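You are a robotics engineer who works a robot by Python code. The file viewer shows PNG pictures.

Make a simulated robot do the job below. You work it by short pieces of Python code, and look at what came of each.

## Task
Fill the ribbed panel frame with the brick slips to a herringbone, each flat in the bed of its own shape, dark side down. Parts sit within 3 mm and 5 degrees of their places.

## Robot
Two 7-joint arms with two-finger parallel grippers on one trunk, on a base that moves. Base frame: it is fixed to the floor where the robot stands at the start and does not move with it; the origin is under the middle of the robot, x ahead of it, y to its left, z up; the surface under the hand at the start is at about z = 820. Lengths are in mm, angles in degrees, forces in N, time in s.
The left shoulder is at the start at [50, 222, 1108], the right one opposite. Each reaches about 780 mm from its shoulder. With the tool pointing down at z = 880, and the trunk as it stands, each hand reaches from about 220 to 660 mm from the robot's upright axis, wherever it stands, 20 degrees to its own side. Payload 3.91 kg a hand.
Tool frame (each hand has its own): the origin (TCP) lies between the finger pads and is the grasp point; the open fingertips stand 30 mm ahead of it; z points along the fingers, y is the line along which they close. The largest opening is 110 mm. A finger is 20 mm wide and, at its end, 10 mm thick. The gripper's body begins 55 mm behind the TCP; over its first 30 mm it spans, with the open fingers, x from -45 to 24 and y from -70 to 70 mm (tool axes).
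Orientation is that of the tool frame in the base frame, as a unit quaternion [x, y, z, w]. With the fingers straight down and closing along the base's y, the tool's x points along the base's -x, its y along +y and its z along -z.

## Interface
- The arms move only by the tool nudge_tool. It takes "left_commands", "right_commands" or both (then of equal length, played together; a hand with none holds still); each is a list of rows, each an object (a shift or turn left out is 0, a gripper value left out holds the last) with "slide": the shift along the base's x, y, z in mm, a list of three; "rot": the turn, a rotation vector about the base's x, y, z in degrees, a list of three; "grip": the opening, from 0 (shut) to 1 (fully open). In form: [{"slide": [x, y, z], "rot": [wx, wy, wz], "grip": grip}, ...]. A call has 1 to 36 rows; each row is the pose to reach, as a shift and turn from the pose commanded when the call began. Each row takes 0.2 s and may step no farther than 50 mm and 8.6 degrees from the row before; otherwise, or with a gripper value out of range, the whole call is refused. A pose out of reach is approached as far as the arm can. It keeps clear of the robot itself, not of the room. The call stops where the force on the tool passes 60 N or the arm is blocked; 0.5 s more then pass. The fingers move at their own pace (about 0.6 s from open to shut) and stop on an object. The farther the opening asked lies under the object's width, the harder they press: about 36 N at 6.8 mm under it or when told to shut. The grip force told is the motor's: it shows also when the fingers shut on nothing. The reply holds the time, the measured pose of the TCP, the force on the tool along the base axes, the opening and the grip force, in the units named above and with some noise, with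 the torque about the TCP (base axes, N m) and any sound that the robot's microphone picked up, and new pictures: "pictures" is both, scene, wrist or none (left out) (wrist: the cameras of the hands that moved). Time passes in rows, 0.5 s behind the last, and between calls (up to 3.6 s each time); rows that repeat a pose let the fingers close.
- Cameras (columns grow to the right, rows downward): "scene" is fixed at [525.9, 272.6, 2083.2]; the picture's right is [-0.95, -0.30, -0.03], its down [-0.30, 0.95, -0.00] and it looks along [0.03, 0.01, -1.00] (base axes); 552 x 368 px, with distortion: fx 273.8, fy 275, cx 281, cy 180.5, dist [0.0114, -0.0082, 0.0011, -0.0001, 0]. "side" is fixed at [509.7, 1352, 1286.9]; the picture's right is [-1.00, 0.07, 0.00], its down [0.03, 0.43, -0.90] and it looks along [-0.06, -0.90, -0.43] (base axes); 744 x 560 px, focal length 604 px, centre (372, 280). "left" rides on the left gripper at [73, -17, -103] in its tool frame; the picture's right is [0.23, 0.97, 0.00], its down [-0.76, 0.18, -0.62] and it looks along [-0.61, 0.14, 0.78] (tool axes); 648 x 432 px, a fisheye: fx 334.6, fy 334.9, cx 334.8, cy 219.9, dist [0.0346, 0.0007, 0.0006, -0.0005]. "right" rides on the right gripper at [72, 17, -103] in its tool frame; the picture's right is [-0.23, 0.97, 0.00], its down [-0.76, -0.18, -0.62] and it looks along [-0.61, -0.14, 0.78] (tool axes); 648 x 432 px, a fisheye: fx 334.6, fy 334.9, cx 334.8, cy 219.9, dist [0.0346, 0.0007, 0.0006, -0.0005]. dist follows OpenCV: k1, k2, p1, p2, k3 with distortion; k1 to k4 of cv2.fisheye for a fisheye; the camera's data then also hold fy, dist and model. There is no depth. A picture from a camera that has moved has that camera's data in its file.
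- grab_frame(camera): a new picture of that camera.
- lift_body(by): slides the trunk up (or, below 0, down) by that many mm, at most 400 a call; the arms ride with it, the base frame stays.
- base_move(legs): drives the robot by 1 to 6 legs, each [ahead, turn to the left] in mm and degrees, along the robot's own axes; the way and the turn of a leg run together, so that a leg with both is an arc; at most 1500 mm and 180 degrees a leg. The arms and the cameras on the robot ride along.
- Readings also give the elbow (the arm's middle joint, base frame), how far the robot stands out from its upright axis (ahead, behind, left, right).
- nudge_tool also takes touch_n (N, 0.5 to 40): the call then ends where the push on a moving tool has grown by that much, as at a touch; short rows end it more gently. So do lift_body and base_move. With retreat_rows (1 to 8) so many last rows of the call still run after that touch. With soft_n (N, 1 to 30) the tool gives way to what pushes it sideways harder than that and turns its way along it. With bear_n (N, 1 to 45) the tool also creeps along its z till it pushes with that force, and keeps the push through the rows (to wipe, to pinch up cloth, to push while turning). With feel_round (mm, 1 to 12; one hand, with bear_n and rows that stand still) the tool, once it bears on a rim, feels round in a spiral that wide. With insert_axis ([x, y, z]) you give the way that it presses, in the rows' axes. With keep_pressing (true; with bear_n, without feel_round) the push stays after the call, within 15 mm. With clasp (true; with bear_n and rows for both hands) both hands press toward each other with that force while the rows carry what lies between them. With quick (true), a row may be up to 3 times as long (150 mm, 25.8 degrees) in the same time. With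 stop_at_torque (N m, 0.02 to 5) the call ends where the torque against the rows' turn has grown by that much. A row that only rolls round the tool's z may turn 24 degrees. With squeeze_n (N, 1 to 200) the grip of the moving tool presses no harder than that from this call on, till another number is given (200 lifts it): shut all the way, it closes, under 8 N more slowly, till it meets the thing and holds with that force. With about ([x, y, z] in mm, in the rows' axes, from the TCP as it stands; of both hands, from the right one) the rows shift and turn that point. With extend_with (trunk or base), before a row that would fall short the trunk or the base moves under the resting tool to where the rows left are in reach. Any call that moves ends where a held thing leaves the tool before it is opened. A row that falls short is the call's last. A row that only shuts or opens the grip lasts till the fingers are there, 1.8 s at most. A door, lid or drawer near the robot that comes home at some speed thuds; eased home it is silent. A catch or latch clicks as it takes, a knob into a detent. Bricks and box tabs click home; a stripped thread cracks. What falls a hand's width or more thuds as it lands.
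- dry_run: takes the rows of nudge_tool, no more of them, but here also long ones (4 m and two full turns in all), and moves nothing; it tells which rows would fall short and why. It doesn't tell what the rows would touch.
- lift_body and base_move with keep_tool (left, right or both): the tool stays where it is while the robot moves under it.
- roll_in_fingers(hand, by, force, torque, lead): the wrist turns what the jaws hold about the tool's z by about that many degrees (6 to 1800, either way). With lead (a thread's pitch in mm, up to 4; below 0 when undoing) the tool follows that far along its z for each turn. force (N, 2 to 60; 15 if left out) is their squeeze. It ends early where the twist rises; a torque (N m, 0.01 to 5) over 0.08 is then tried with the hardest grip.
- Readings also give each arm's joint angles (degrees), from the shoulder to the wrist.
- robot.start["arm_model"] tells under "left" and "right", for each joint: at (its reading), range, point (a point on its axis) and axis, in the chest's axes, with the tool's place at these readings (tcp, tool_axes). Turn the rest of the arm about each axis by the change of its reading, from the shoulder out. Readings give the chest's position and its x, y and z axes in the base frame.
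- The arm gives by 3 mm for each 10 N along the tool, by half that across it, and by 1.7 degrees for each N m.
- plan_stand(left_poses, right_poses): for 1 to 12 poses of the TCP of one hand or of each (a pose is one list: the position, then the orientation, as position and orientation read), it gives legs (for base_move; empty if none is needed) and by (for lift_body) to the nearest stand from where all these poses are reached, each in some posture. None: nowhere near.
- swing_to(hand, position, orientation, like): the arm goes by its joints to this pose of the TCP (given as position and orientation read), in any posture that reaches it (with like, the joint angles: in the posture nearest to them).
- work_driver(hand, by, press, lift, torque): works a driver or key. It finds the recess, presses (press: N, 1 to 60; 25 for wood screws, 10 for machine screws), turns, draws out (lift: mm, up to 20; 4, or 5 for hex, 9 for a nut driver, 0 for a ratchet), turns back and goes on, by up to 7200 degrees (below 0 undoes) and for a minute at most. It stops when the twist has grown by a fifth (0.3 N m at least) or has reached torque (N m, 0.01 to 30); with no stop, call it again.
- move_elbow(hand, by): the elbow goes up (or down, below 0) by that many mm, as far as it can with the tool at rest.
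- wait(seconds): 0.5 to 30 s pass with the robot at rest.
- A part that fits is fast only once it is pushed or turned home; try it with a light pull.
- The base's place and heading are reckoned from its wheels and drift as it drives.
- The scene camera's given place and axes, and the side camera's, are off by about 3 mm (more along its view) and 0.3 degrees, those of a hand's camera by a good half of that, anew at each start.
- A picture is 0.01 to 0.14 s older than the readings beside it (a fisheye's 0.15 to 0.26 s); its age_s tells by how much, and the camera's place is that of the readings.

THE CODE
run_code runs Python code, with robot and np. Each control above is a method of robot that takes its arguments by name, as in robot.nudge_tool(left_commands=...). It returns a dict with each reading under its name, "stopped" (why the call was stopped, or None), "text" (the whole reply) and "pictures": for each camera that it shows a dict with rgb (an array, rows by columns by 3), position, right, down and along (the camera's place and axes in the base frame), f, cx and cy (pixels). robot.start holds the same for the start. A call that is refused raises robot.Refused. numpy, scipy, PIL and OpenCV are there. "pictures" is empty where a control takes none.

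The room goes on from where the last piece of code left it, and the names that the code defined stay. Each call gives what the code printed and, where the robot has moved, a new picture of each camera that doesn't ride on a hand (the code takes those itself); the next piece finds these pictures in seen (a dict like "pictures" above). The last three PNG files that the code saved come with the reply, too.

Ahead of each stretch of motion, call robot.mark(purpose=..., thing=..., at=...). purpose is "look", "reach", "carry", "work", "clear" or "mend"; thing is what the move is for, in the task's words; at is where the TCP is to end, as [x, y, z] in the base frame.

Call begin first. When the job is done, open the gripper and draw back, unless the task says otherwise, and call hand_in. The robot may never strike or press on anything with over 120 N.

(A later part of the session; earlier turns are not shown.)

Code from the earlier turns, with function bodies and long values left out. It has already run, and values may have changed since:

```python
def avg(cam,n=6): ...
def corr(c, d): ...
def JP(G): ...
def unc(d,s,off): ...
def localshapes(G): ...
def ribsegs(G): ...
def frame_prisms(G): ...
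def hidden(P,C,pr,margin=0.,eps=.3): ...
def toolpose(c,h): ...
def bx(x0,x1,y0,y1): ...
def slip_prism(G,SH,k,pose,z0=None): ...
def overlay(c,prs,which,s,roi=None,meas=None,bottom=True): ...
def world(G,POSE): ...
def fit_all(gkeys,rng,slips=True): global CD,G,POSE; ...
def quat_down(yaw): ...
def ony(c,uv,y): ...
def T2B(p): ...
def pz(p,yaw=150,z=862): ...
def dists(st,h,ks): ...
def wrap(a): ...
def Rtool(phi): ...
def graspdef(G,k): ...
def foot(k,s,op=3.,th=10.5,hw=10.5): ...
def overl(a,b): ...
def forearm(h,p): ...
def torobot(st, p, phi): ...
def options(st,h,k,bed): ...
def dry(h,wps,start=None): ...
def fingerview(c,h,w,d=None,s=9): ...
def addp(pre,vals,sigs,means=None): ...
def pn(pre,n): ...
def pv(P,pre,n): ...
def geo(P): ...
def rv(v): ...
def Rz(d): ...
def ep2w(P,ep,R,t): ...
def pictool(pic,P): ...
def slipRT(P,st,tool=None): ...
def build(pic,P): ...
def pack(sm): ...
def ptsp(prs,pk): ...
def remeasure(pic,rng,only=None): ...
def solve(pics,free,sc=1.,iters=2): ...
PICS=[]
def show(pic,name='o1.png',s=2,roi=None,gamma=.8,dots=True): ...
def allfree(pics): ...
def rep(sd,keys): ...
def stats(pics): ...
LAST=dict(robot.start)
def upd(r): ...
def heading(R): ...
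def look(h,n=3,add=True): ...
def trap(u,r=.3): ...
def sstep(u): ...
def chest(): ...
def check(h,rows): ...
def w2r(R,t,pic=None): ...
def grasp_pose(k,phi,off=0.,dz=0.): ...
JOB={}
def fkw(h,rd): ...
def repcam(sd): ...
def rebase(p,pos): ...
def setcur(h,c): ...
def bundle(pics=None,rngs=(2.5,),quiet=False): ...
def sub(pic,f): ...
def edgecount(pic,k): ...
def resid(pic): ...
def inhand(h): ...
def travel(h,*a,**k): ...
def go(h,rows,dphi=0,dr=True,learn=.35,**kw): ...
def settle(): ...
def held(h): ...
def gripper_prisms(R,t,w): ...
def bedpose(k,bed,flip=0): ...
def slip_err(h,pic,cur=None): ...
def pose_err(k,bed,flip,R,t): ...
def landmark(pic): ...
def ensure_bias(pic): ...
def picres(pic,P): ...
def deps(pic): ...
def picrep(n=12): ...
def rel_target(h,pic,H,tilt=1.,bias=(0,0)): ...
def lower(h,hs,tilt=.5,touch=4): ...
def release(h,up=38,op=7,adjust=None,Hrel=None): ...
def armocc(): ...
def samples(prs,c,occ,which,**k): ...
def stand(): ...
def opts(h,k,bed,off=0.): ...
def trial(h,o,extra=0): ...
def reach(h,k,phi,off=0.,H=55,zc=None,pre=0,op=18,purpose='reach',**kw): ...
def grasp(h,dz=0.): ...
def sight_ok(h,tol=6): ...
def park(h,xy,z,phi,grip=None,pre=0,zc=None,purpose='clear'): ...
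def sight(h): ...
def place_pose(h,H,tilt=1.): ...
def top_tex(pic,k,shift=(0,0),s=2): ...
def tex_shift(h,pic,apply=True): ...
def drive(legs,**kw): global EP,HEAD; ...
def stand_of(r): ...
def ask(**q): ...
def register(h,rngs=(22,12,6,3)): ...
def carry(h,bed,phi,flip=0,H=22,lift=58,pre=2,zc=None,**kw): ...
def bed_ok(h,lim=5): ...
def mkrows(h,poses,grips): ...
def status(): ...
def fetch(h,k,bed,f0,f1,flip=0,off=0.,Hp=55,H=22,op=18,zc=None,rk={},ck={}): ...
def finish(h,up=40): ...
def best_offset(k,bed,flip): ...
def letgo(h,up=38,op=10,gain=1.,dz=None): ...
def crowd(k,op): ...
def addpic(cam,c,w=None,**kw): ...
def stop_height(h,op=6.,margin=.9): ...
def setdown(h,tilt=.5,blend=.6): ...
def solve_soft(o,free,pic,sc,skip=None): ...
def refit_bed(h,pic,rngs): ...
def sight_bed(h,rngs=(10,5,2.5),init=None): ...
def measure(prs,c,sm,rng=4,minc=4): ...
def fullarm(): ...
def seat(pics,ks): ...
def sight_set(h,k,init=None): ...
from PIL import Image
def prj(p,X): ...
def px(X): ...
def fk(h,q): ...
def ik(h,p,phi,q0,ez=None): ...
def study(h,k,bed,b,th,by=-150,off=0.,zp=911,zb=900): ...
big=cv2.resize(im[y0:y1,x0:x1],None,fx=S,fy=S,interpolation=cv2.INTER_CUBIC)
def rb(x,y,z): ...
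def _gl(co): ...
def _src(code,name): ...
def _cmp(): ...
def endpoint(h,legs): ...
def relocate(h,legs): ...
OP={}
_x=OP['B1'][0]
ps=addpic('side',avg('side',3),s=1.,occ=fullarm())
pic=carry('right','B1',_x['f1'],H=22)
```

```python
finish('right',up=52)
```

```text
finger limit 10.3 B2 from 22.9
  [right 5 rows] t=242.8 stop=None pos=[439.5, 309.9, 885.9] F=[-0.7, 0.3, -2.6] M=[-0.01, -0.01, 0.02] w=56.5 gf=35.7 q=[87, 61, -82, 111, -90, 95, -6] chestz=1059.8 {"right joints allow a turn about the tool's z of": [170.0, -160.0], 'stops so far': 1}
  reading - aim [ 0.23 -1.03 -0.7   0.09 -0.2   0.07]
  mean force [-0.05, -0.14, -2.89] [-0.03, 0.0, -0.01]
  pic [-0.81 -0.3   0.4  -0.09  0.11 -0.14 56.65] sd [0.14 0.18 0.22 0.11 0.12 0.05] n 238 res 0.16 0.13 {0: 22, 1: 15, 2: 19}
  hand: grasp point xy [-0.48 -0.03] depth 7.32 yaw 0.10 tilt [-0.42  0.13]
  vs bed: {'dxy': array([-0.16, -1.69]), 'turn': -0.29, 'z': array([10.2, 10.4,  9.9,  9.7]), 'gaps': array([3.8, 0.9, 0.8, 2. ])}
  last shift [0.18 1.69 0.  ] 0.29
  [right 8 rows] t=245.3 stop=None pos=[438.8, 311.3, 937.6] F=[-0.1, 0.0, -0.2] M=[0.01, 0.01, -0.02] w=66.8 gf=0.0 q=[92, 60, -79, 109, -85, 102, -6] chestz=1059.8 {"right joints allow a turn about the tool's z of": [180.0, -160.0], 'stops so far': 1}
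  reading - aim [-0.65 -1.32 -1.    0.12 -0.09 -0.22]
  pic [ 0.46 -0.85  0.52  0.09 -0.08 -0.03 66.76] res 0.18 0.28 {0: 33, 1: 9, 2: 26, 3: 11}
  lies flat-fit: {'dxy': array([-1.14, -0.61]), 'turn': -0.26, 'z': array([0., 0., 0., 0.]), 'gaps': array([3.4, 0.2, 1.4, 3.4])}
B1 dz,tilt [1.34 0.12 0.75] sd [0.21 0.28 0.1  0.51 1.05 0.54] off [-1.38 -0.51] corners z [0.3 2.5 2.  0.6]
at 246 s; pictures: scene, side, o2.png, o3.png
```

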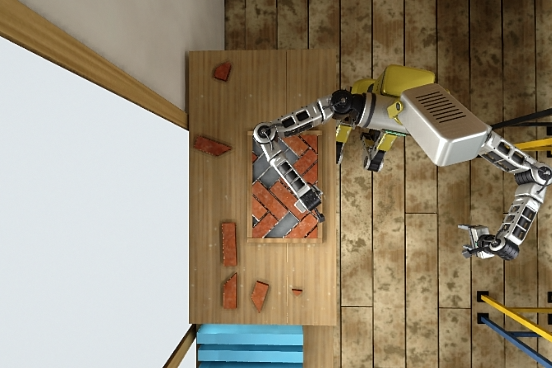

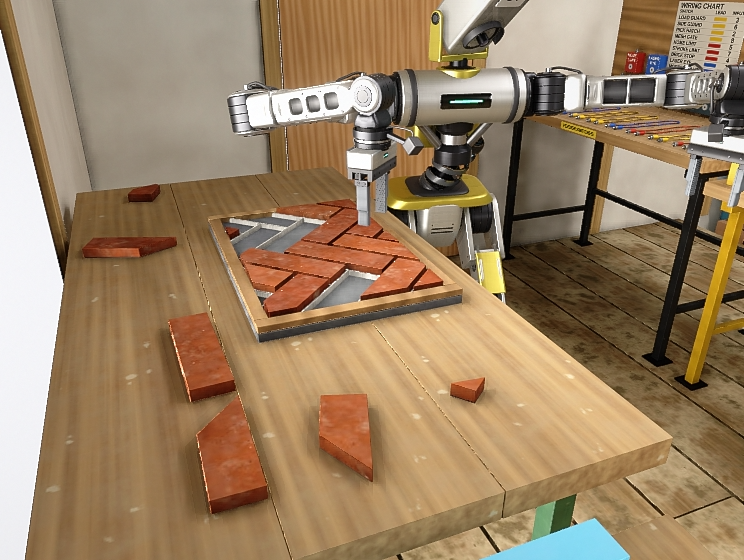

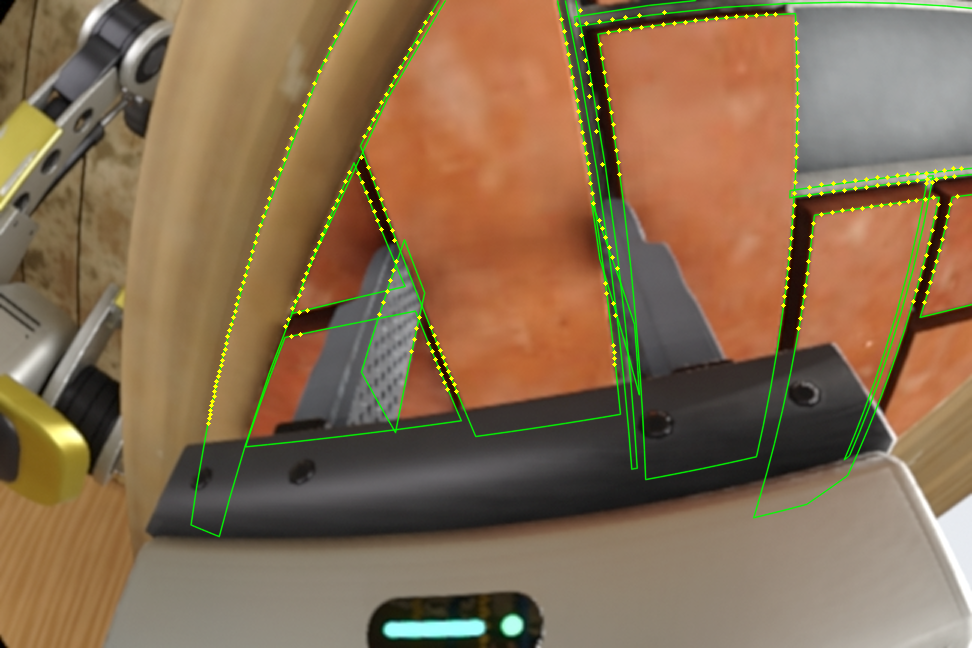

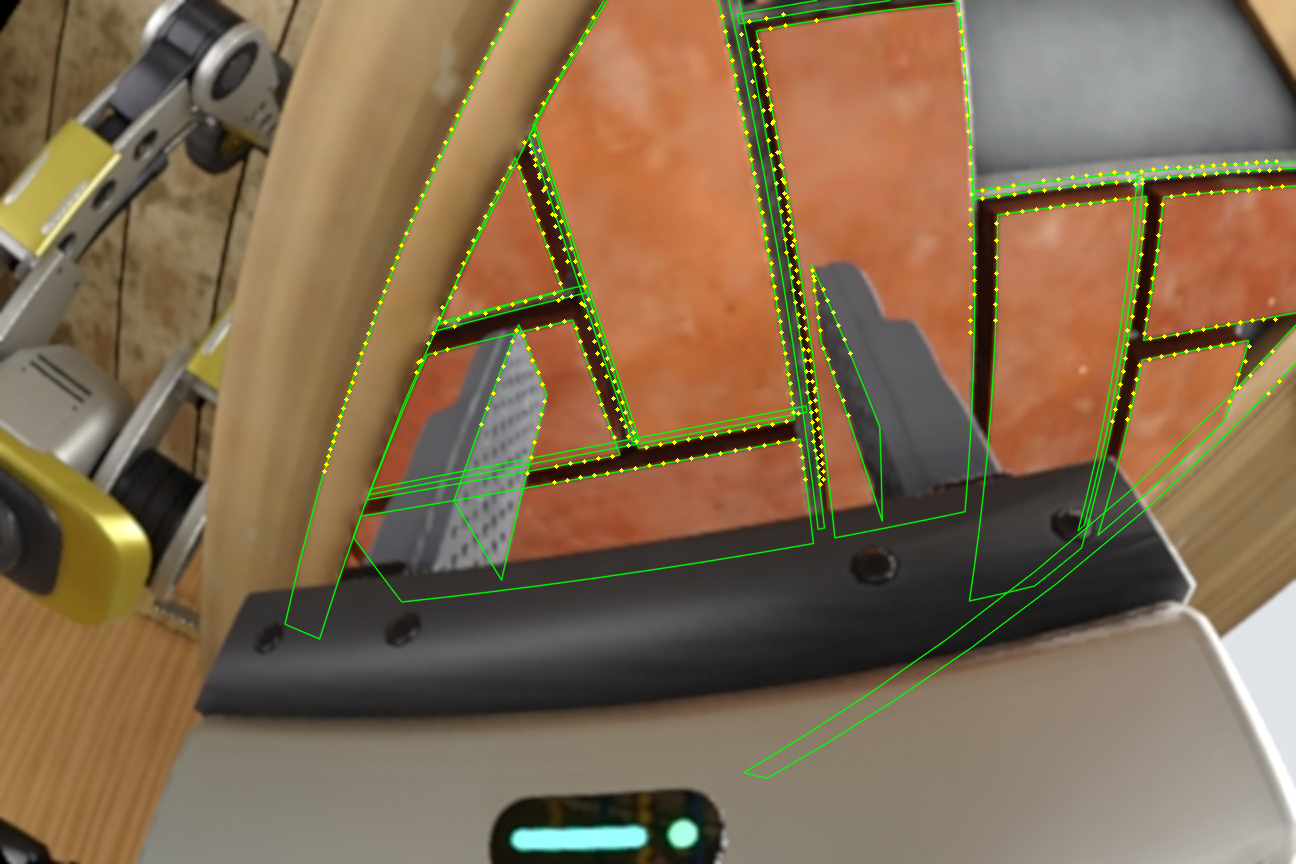

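```python
ps=addpic('side',avg('side',4),s=1.,occ=fullarm()); bundle(); seat([p for p in PICS if not p.get('skip')],['B1','B-2','B0']); show(ps,'o2.png',11,(310,215,450,305),dots=True)
Image.fromarray(big(ps['c'],11,(310,215,450,305))).save('o1.png')
```

```text
{'fx': (538.49, 0.32), 'fy': (303.27, 0.32), 'fyaw': (17.72, 0.04), 'h1': (147.18, 0.09), 'h2': (229.62, 0.13), 'rw': (21.63, 0.03), 'zt': (819.78, 0.19), 'zb': (835.76, 0.19), 'zr': (842.56, 0.19), 'zm': (845.09, 0.19), 'W': (64.96, 0.04), 'L': (201.75, 0.12), 'tr': (2.81, 0.03), 'g': (4.14, 0.02), 'g2': (1.44, 0.04), 'T': (17.81, 0.06), 'o1': (75.17, 0.05), 'o2': (12.05, 0.04)}
scene [ 0.66  1.04  3.89 -0.07  0.21  0.05] [2.54, 2.27, 1.25, 0.1, 0.12, 0.06]
side [ 2.03  2.22 -2.6  -0.13  0.08  0.05] [0.84, 0.34, 0.77, 0.01, 0.04, 0.02]
left [ 0.88  0.7  -3.1  -0.26  0.15 -0.01] [0.11, 0.17, 0.18, 0.05, 0.04, 0.04]
right [-0.41 -0.2  -0.32 -0.07  0.06 -0.16] [0.08, 0.13, 0.15, 0.03, 0.03, 0.03]
B1 dz,tilt [ 0.93 -1.09  0.64] sd [0.2  0.2  0.1  0.28 0.66 0.46] off [-1.32 -0.29] corners z [0.3 0.5 1.7 1.5]
B-2 dz,tilt [ 0.24 -0.02  0.31] sd [0.18 0.17 0.17 0.25 0.46 0.45] off [ 0.26 -0.68] corners z [0.1 0.3 0.5 0. ]
B0 dz,tilt [ 0.05 -0.13  0.06] sd [0.06 0.04 0.03 0.05 0.08 0.07] off [-1.02  0.28] corners z [ 0.1  0.1  0.  -0. ]
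at 246 s; pictures: o2.png, o1.png
```

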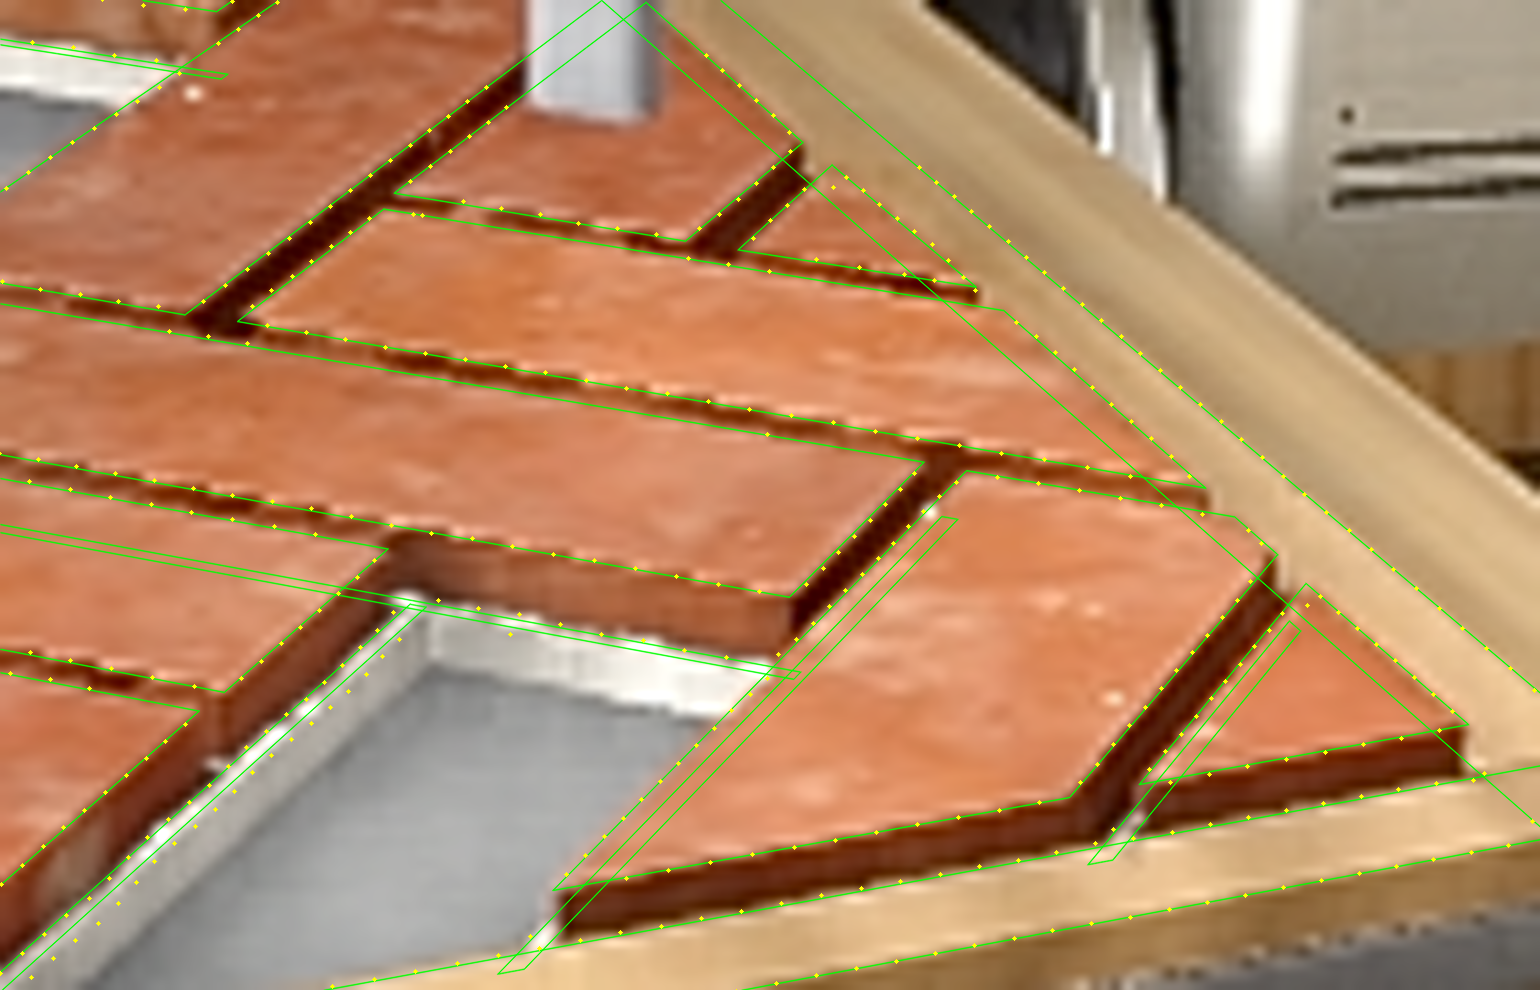

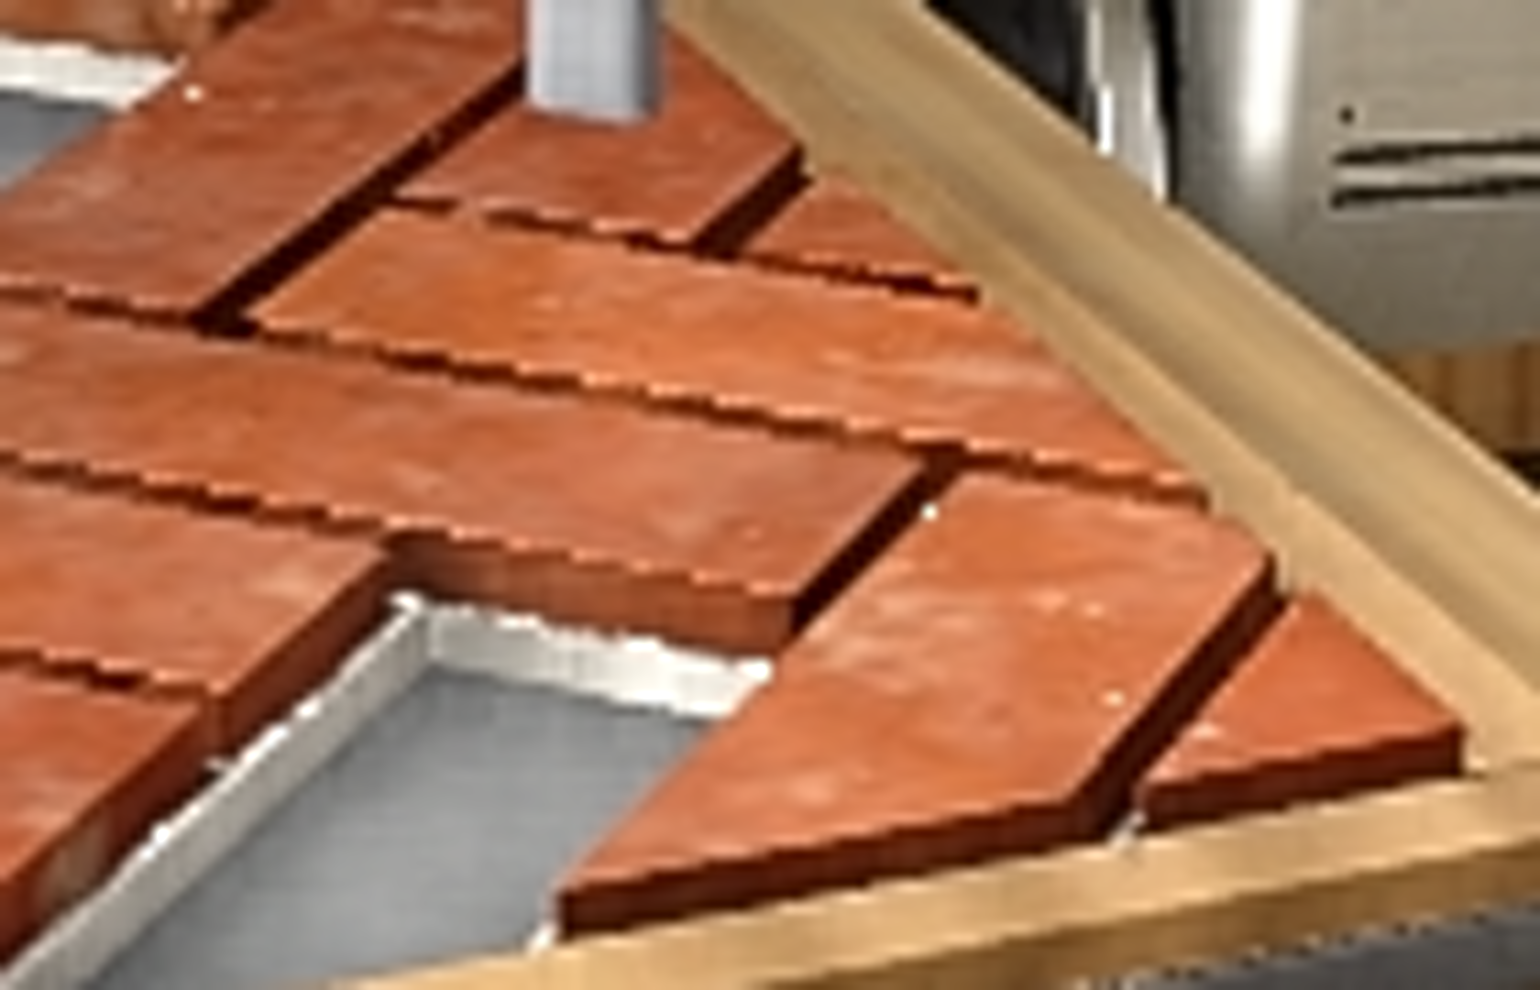

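```python
_o=opts('right','A-1','A-1');_x=_o[1];print(trial('right',_x))
fetch('right','A-1','A-1',_x['f0'],_x['f1'],Hp=64);print(LAST['right_elbow'])
```

```text
right A-1 -> A-1 dist [562, 368] robot frame [array([ 280., -736.]), array([ 309., -484.])] now 152
    flip 0 phi -2 -> 243  roll -47 -> 146  total 399
    flip 0 phi 178 -> 63  roll 133 -> -34  total 141
(19, 'every row is in reach')
  [right 16 rows] t=249.4 stop=None pos=[923.1, 224.1, 924.5] F=[0.6, 0.8, 0.3] M=[-0.01, -0.02, -0.01] w=74.6 gf=0.1 q=[89, 83, -71, 37, -104, 101, -129] chestz=1061.9 {"right joints allow a turn about the tool's z of": [300.0, -40.0], 'stops so far': 1}
  reading - aim [ 1.82  0.06 -1.19 -0.34  0.35 -0.32]
  slip A-1 moved by [ 0.07 -0.74  0.1 ] pic [-1.07 -0.47 -0.16 -0.03 -0.01  0.   74.66] edges {0: 34, 1: 11, 2: 24, 3: 17} res 0.27 with ['A-1', 'D-2']
  [right 7 rows] t=252.3 stop=None pos=[920.1, 222.7, 862.0] F=[0.0, 0.5, 0.6] M=[0.04, -0.04, 0.02] w=56.4 gf=35.7 q=[76, 86, -76, 40, -91, 90, -128] chestz=1061.9 {'left_mean force': [-0.15, 0.06, 0.05], 'right_mean force': [-0.25, 1.05, -0.22], "right joints allow a turn about the tool's z of": [300.0, -40.0], 'stops so far': 1}
  reading - aim [-1.74 -0.71 -0.18 -0.37  0.11  0.14]
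  width 56.4 of 56.7 force 35.7
  expected: grasp point xy [-2.32 -1.2 ] depth 5.76 yaw -0.23 tilt [-0.35  0.04]
  seen:     grasp point xy [-0.83 -0.11] depth 6.55 yaw -0.29 tilt [-0.28 -0.05] {0: 34, 2: 10, 3: 27} 0.22 w 56.59
  [right 22 rows] t=257.1 stop=None pos=[666.5, 228.9, 899.7] F=[0.5, 0.5, -2.0] M=[0.0, -0.01, 0.0] w=56.4 gf=35.7 q=[77, 99, -73, 110, -87, 93, 44] chestz=1060.9 {"right joints allow a turn about the tool's z of": [120.0, -210.0], 'stops so far': 1}
  reading - aim [-1.07 -0.48  0.67  0.04  0.16  0.18]
  pic [ 2.64  0.55 -0.55 -0.03  0.04 -0.07 56.53] sd [0.1  0.19 0.14 0.11 0.07 0.04] n 382 res 0.11 0.14 {0: 33, 2: 13, 3: 35}
  hand: grasp point xy [-0.15  0.3 ] depth 5.82 yaw -0.38 tilt [-0.87 -0.3 ]
  vs bed: {'dxy': array([1.71, 0.82]), 'turn': 0.05, 'z': array([21.5, 21.2, 22. , 22.2]), 'gaps': array([ 3.8,  4.2,  1.5, -0.4])}
[728.4, -53.1, 1074.7]
at 258 s; pictures: scene, side, o1.png, o2.png
```

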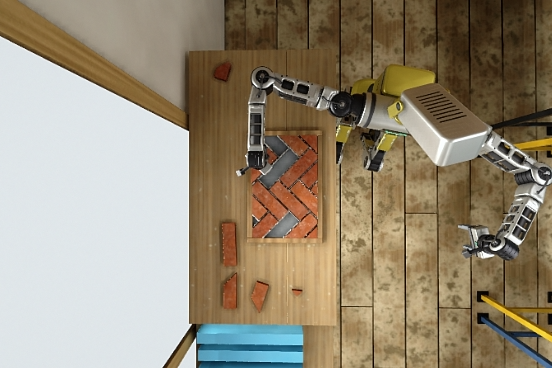

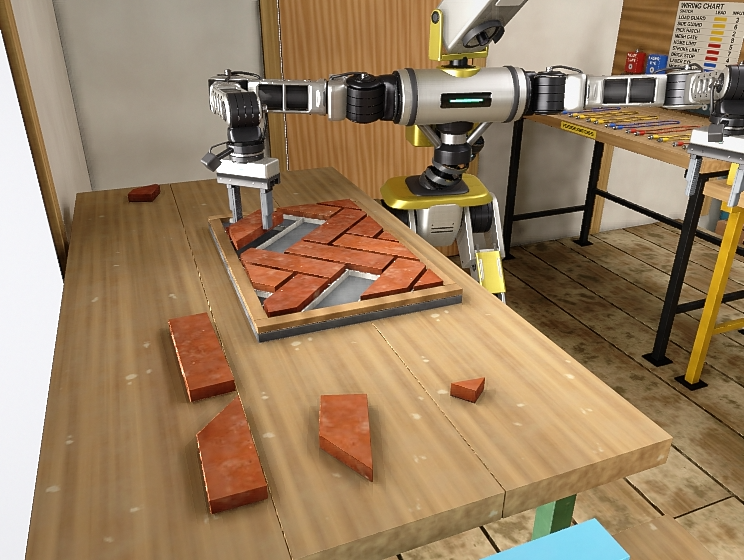

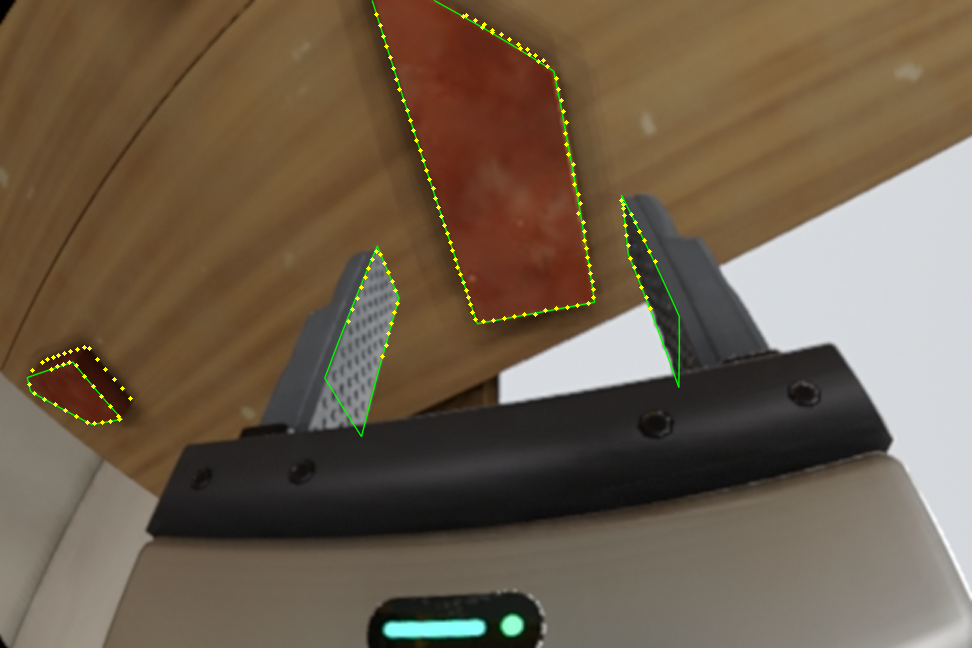

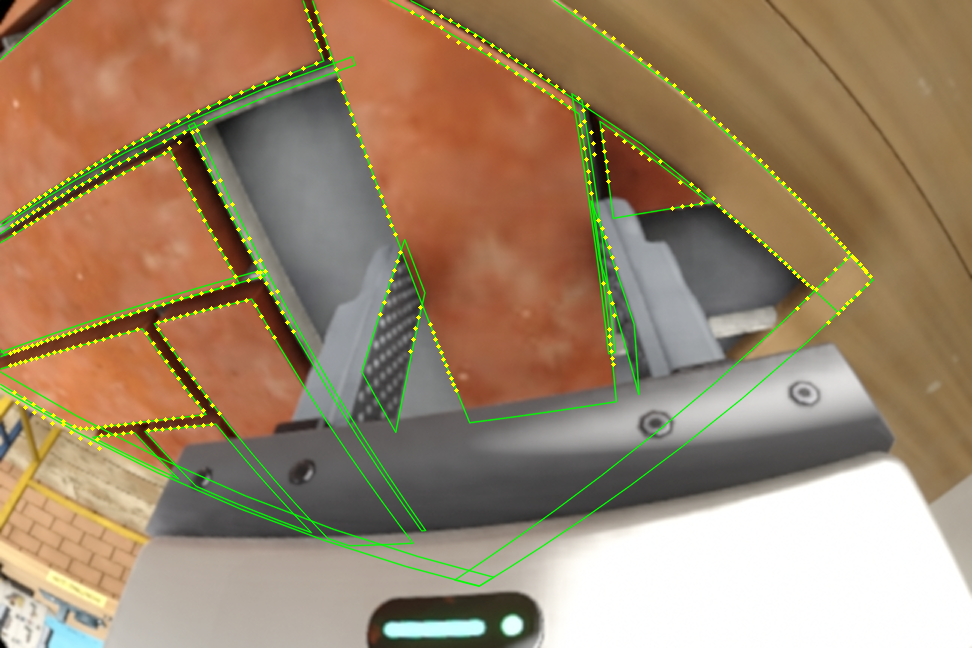

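```python
pic=JOB['right']['bpic'];tex_shift('right',pic,apply=False);tex_shift('right',JOB['right']['gpic'],apply=False)
show(pic,'o2.png',7,(230,0,450,150));show(JOB['right']['gpic'],'o1.png',7,(230,0,450,150))
```

```text
texture: shift 0.23 match 0.96
  texture: shift 0.23 match 0.97
at 258 s; pictures: o2.png, o1.png
```

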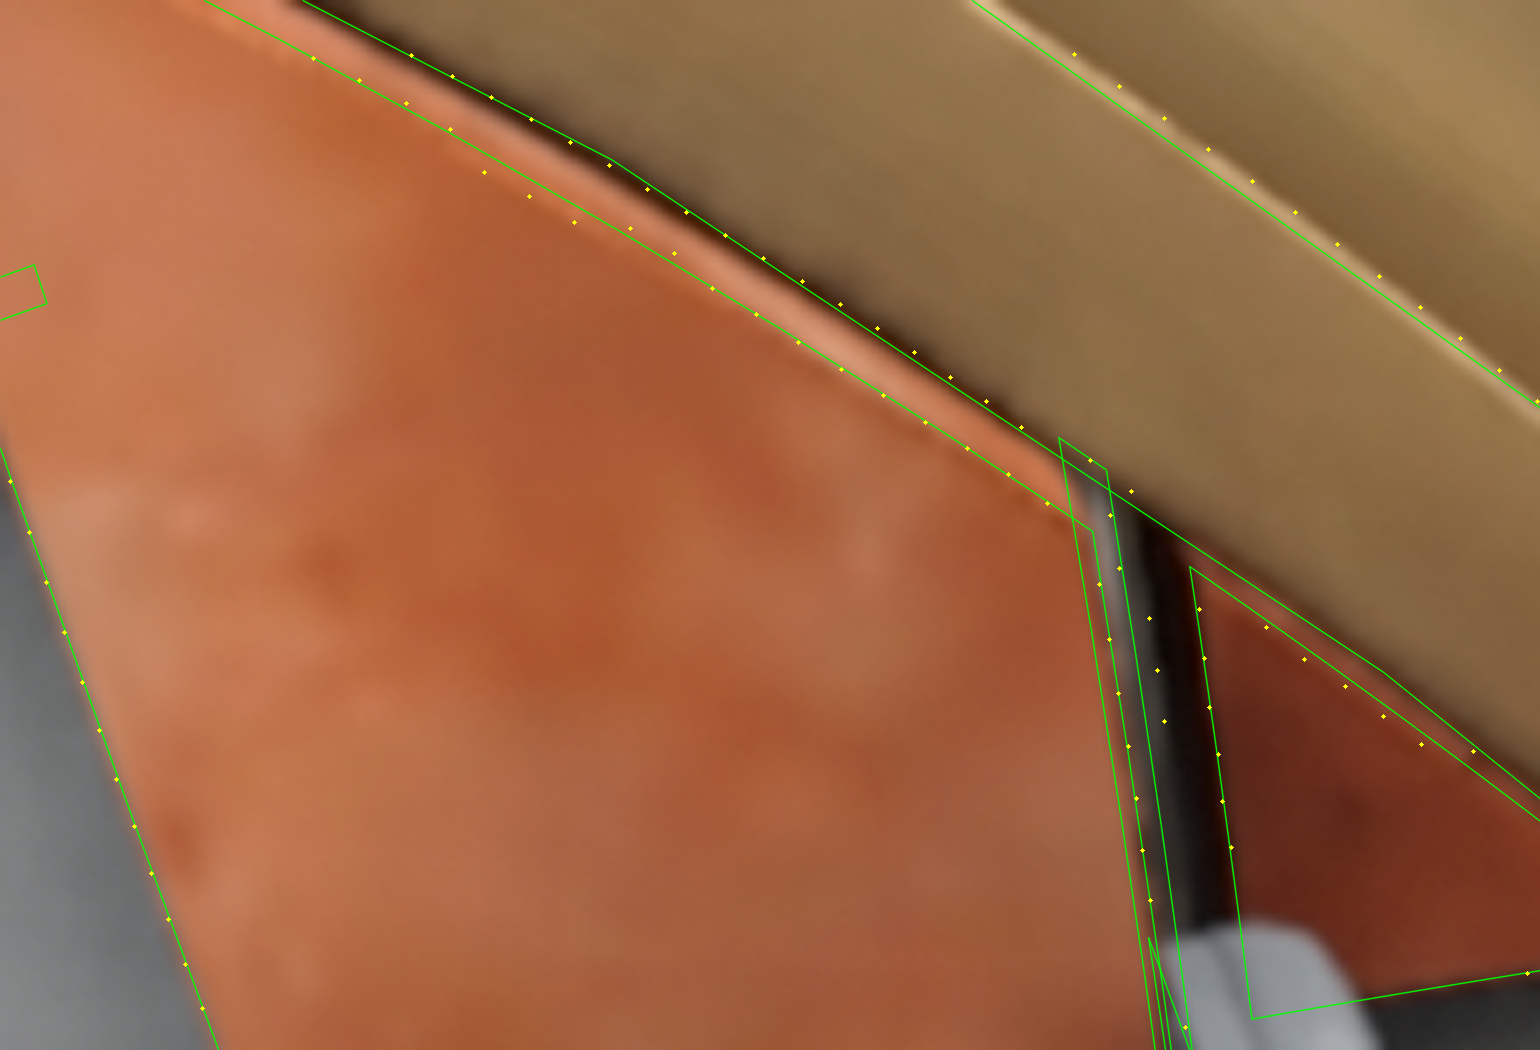

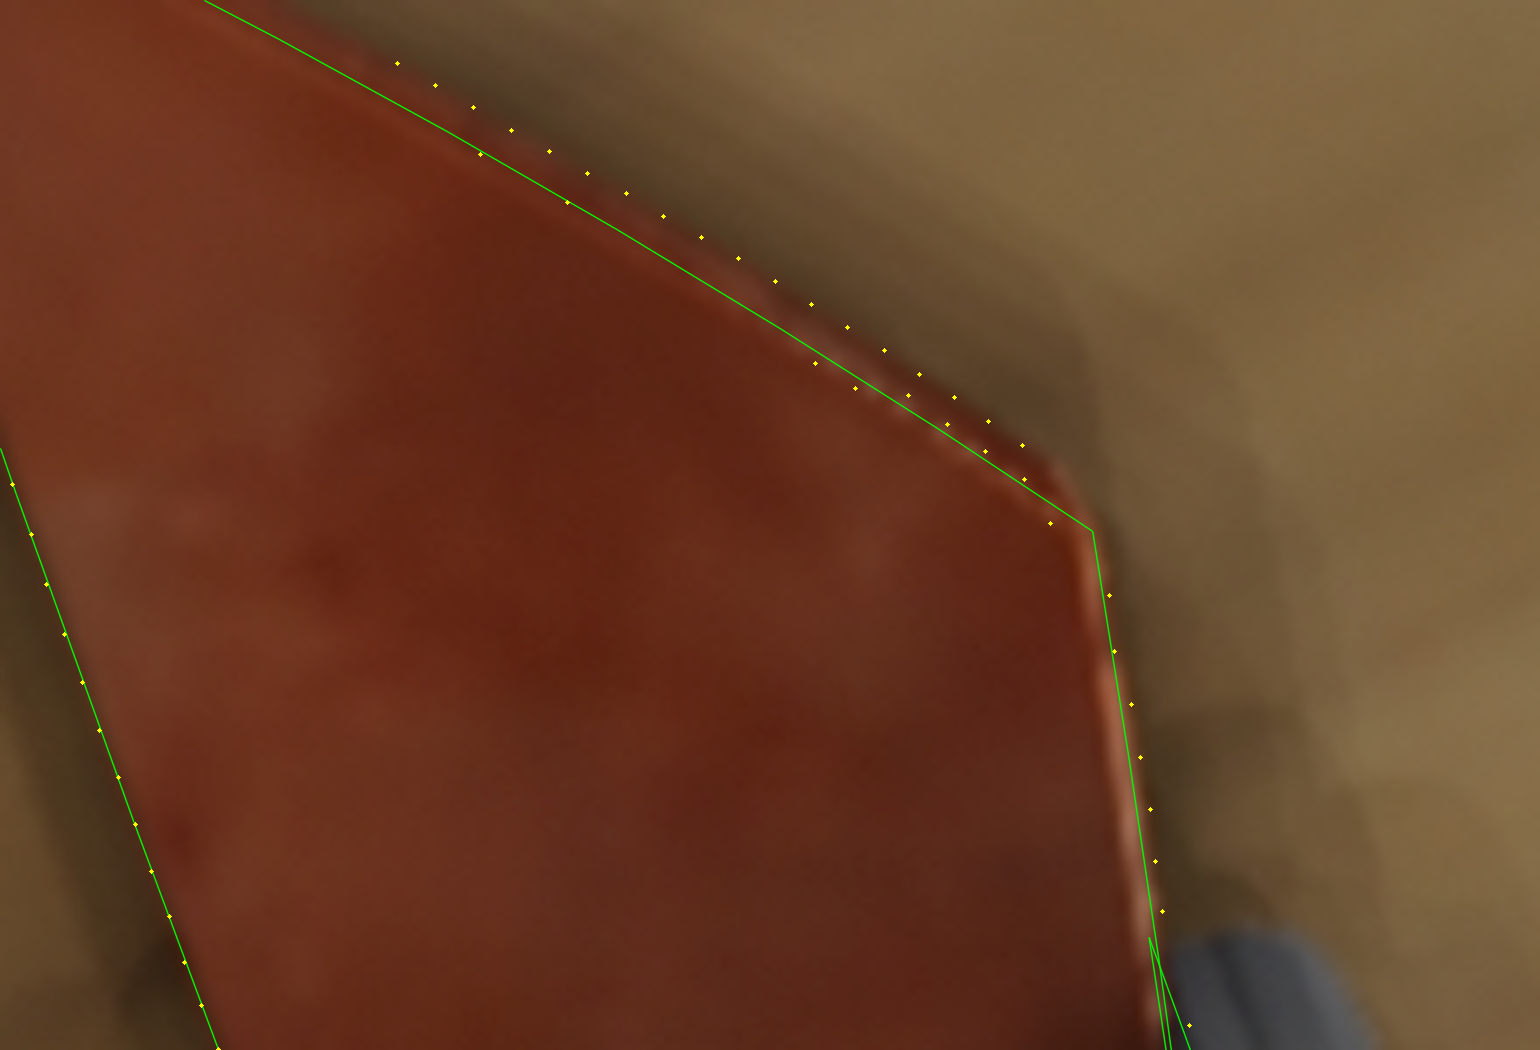

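```python
finish('right',up=48)
```

```text
finger limit 8.6 A-2 from 21.7
  [right 5 rows] t=258.9 stop=None pos=[666.0, 229.4, 886.4] F=[0.3, 0.6, -2.0] M=[0.02, -0.02, 0.0] w=56.4 gf=36.0 q=[76, 99, -74, 110, -87, 90, 44] chestz=1060.9 {"right joints allow a turn about the tool's z of": [120.0, -210.0], 'stops so far': 1}
  reading - aim [ 0.66  1.28 -0.57 -0.22 -0.34  0.19]
  mean force [-0.1, -0.07, -2.84] [0.01, -0.04, 0.04]
  pic [ 1.61  0.05 -0.21 -0.02 -0.07 -0.   56.59] sd [0.09 0.17 0.15 0.11 0.06 0.04] n 354 res 0.12 0.14 {0: 32, 2: 11, 3: 16}
  hand: grasp point xy [-1.25  0.15] depth 5.98 yaw -0.26 tilt [-0.14  0.06]
  vs bed: {'dxy': array([-0.39, -0.26]), 'turn': 0.2, 'z': array([8.4, 8.8, 8.9, 8.7]), 'gaps': array([2.2, 2.2, 2.7, 1.9])}
  last shift [0. 0. 0.] 0
  [right 6 rows] t=261.2 stop=None pos=[664.8, 228.7, 933.6] F=[0.3, -0.1, -0.3] M=[0.0, -0.04, 0.0] w=66.7 gf=0.1 q=[78, 99, -68, 109, -85, 99, 44] chestz=1060.9 {"right joints allow a turn about the tool's z of": [120.0, -210.0], 'stops so far': 1}
  reading - aim [-0.54  0.58 -1.37  0.33 -0.14  0.19]
  pic [ 2.38 -0.49  0.85  0.1  -0.01  0.01 66.73] res 0.27 0.07 {0: 35, 1: 11, 2: 25, 3: 6}
  lies flat-fit: {'dxy': array([0.55, 1.12]), 'turn': 0.08, 'z': array([0., 0., 0., 0.]), 'gaps': array([2.6, 3.9, 2.7, 0.6])}
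A-1 dz,tilt [0.11 0.17 0.31] sd [0.31 0.24 0.14 0.43 0.6  0.83] off [0.5  1.18] corners z [ 0.3  0.3 -0.1 -0.1]
at 262 s; pictures: scene, side, o2.png, o3.png
```

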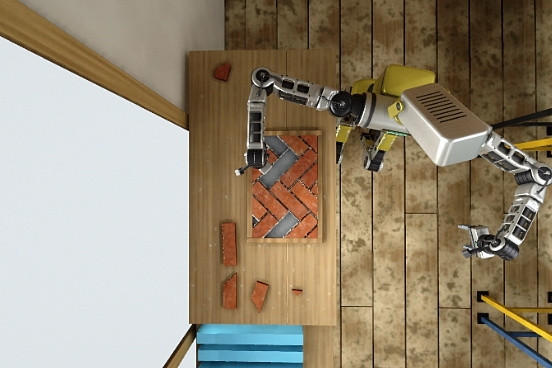

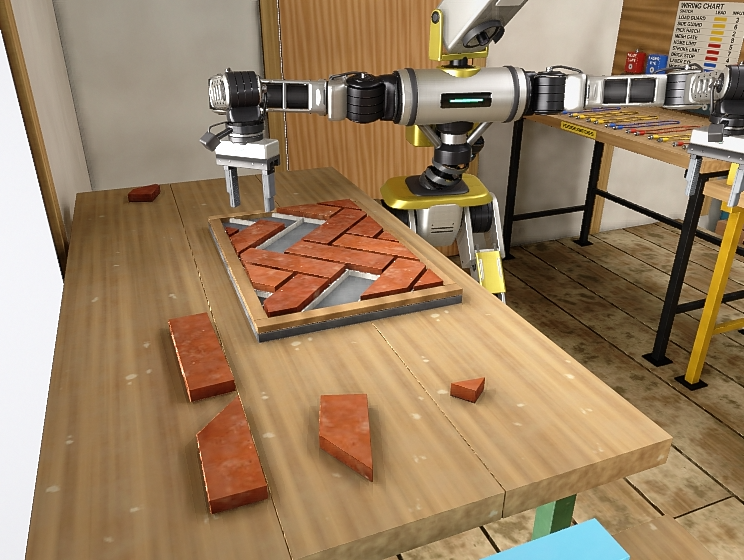

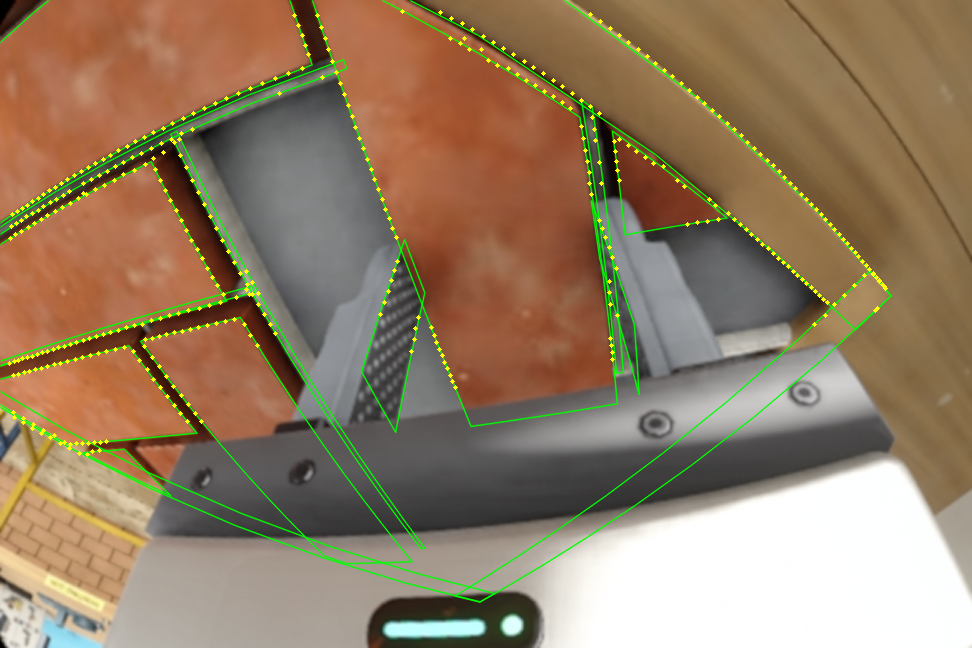

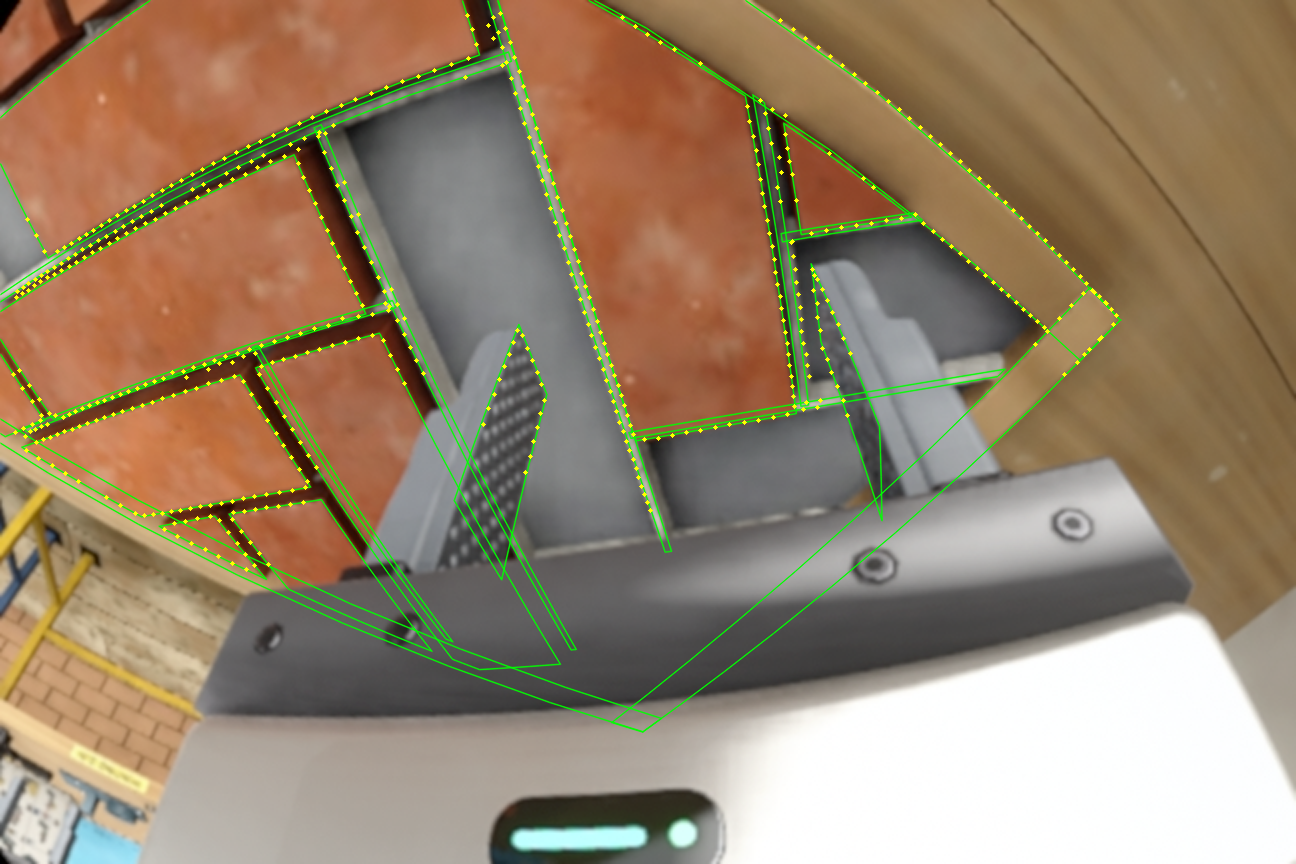

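```python
seat([p for p in PICS if not p.get('skip')],['B1'])
_o=opts('right','D-2','D-2');_x=_o[0];print(trial('right',_x))
fetch('right','D-2','D-2',_x['f0'],_x['f1'],Hp=55);print(LAST['right_elbow'])
```

```text
B1 dz,tilt [-0.17 -0.2   0.11] sd [0.16 0.12 0.09 0.12 0.25 0.15] off [-0.68 -0.32] corners z [-0.3 -0.3 -0.  -0.1]
right D-2 -> D-2 dist [543, 351] robot frame [array([ -63., -754.]), array([ 238., -518.])] now 63
    flip 0 phi 89 -> 153  roll 75 -> 66  total 90
    flip 0 phi -91 -> -27  roll -105 -> -114  total 217
(19, 'every row is in reach')
  [right 15 rows] t=265.2 stop=None pos=[969.9, -114.9, 916.3] F=[-1.0, 0.0, -0.1] M=[0.0, 0.0, 0.01] w=74.6 gf=0.2 q=[84, 128, -82, 52, -89, 94, -68] chestz=1063.2 {"right joints allow a turn about the tool's z of": [240.0, -100.0], 'stops so far': 1}
  reading - aim [-0.86  0.12 -0.4  -0.08 -0.08 -0.17]
  slip D-2 moved by [-1.3  -1.74 -0.35] pic [ 0.06 -0.34 -0.45  0.03 -0.01 -0.   74.7 ] edges {0: 10, 1: 28, 2: 17, 3: 3, 4: 14} res 0.15 with ['D-2']
  [right 7 rows] t=267.8 stop=None pos=[969.3, -118.2, 864.2] F=[-0.1, -0.8, 0.2] M=[0.01, 0.03, -0.04] w=56.5 gf=35.2 q=[91, 128, -91, 53, -90, 89, -68] chestz=1062.2 {'left_mean force': [0.01, -0.03, 0.25], 'right_mean force': [0.17, 0.14, 0.01], "right joints allow a turn about the tool's z of": [240.0, -100.0], 'stops so far': 1}
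  reading - aim [-0.55 -1.52  1.73 -0.13 -0.01  0.17]
  width 56.5 of 56.7 force 35.2
  expected: grasp point xy [ 2.04 -0.1 ] depth 3.86 yaw -0.17 tilt [ 0.02 -0.25]
  seen:     grasp point xy [-0.05  0.16] depth 3.09 yaw -0.17 tilt [-0.09 -0.42] {0: 5, 1: 38, 2: 12, 3: 3, 4: 15} 0.27 w 56.5
  [right 15 rows] t=271.3 stop=None pos=[706.9, 162.2, 903.5] F=[0.8, 0.2, -1.1] M=[-0.05, -0.01, -0.03] w=56.5 gf=35.1 q=[85, 113, -81, 114, -87, 93, -56] chestz=1064.3 {"right joints allow a turn about the tool's z of": [220.0, -110.0], 'stops so far': 1}
  reading - aim [-0.57  0.01  0.99  0.08 -0.14 -0.15]
  pic [-0.03  0.15  0.08 -0.15  0.05  0.04 56.69] sd [0.18 0.18 0.19 0.1  0.11 0.08] n 247 res 0.19 0.22 {0: 5, 1: 38, 2: 13, 3: 3, 4: 15}
  hand: grasp point xy [0.15 0.01] depth 3.49 yaw -0.27 tilt [ 0.03 -0.63]
  vs bed: {'dxy': array([-0.07, -0.24]), 'turn': -0.14, 'z': array([23. , 23.3, 23.4, 22.8, 22.7]), 'gaps': array([2.9, 2.7, 2.4, 1.2, 1.5])}
[721.1, -124.7, 1077.5]
at 272 s; pictures: scene, side, o1.png, o2.png
```

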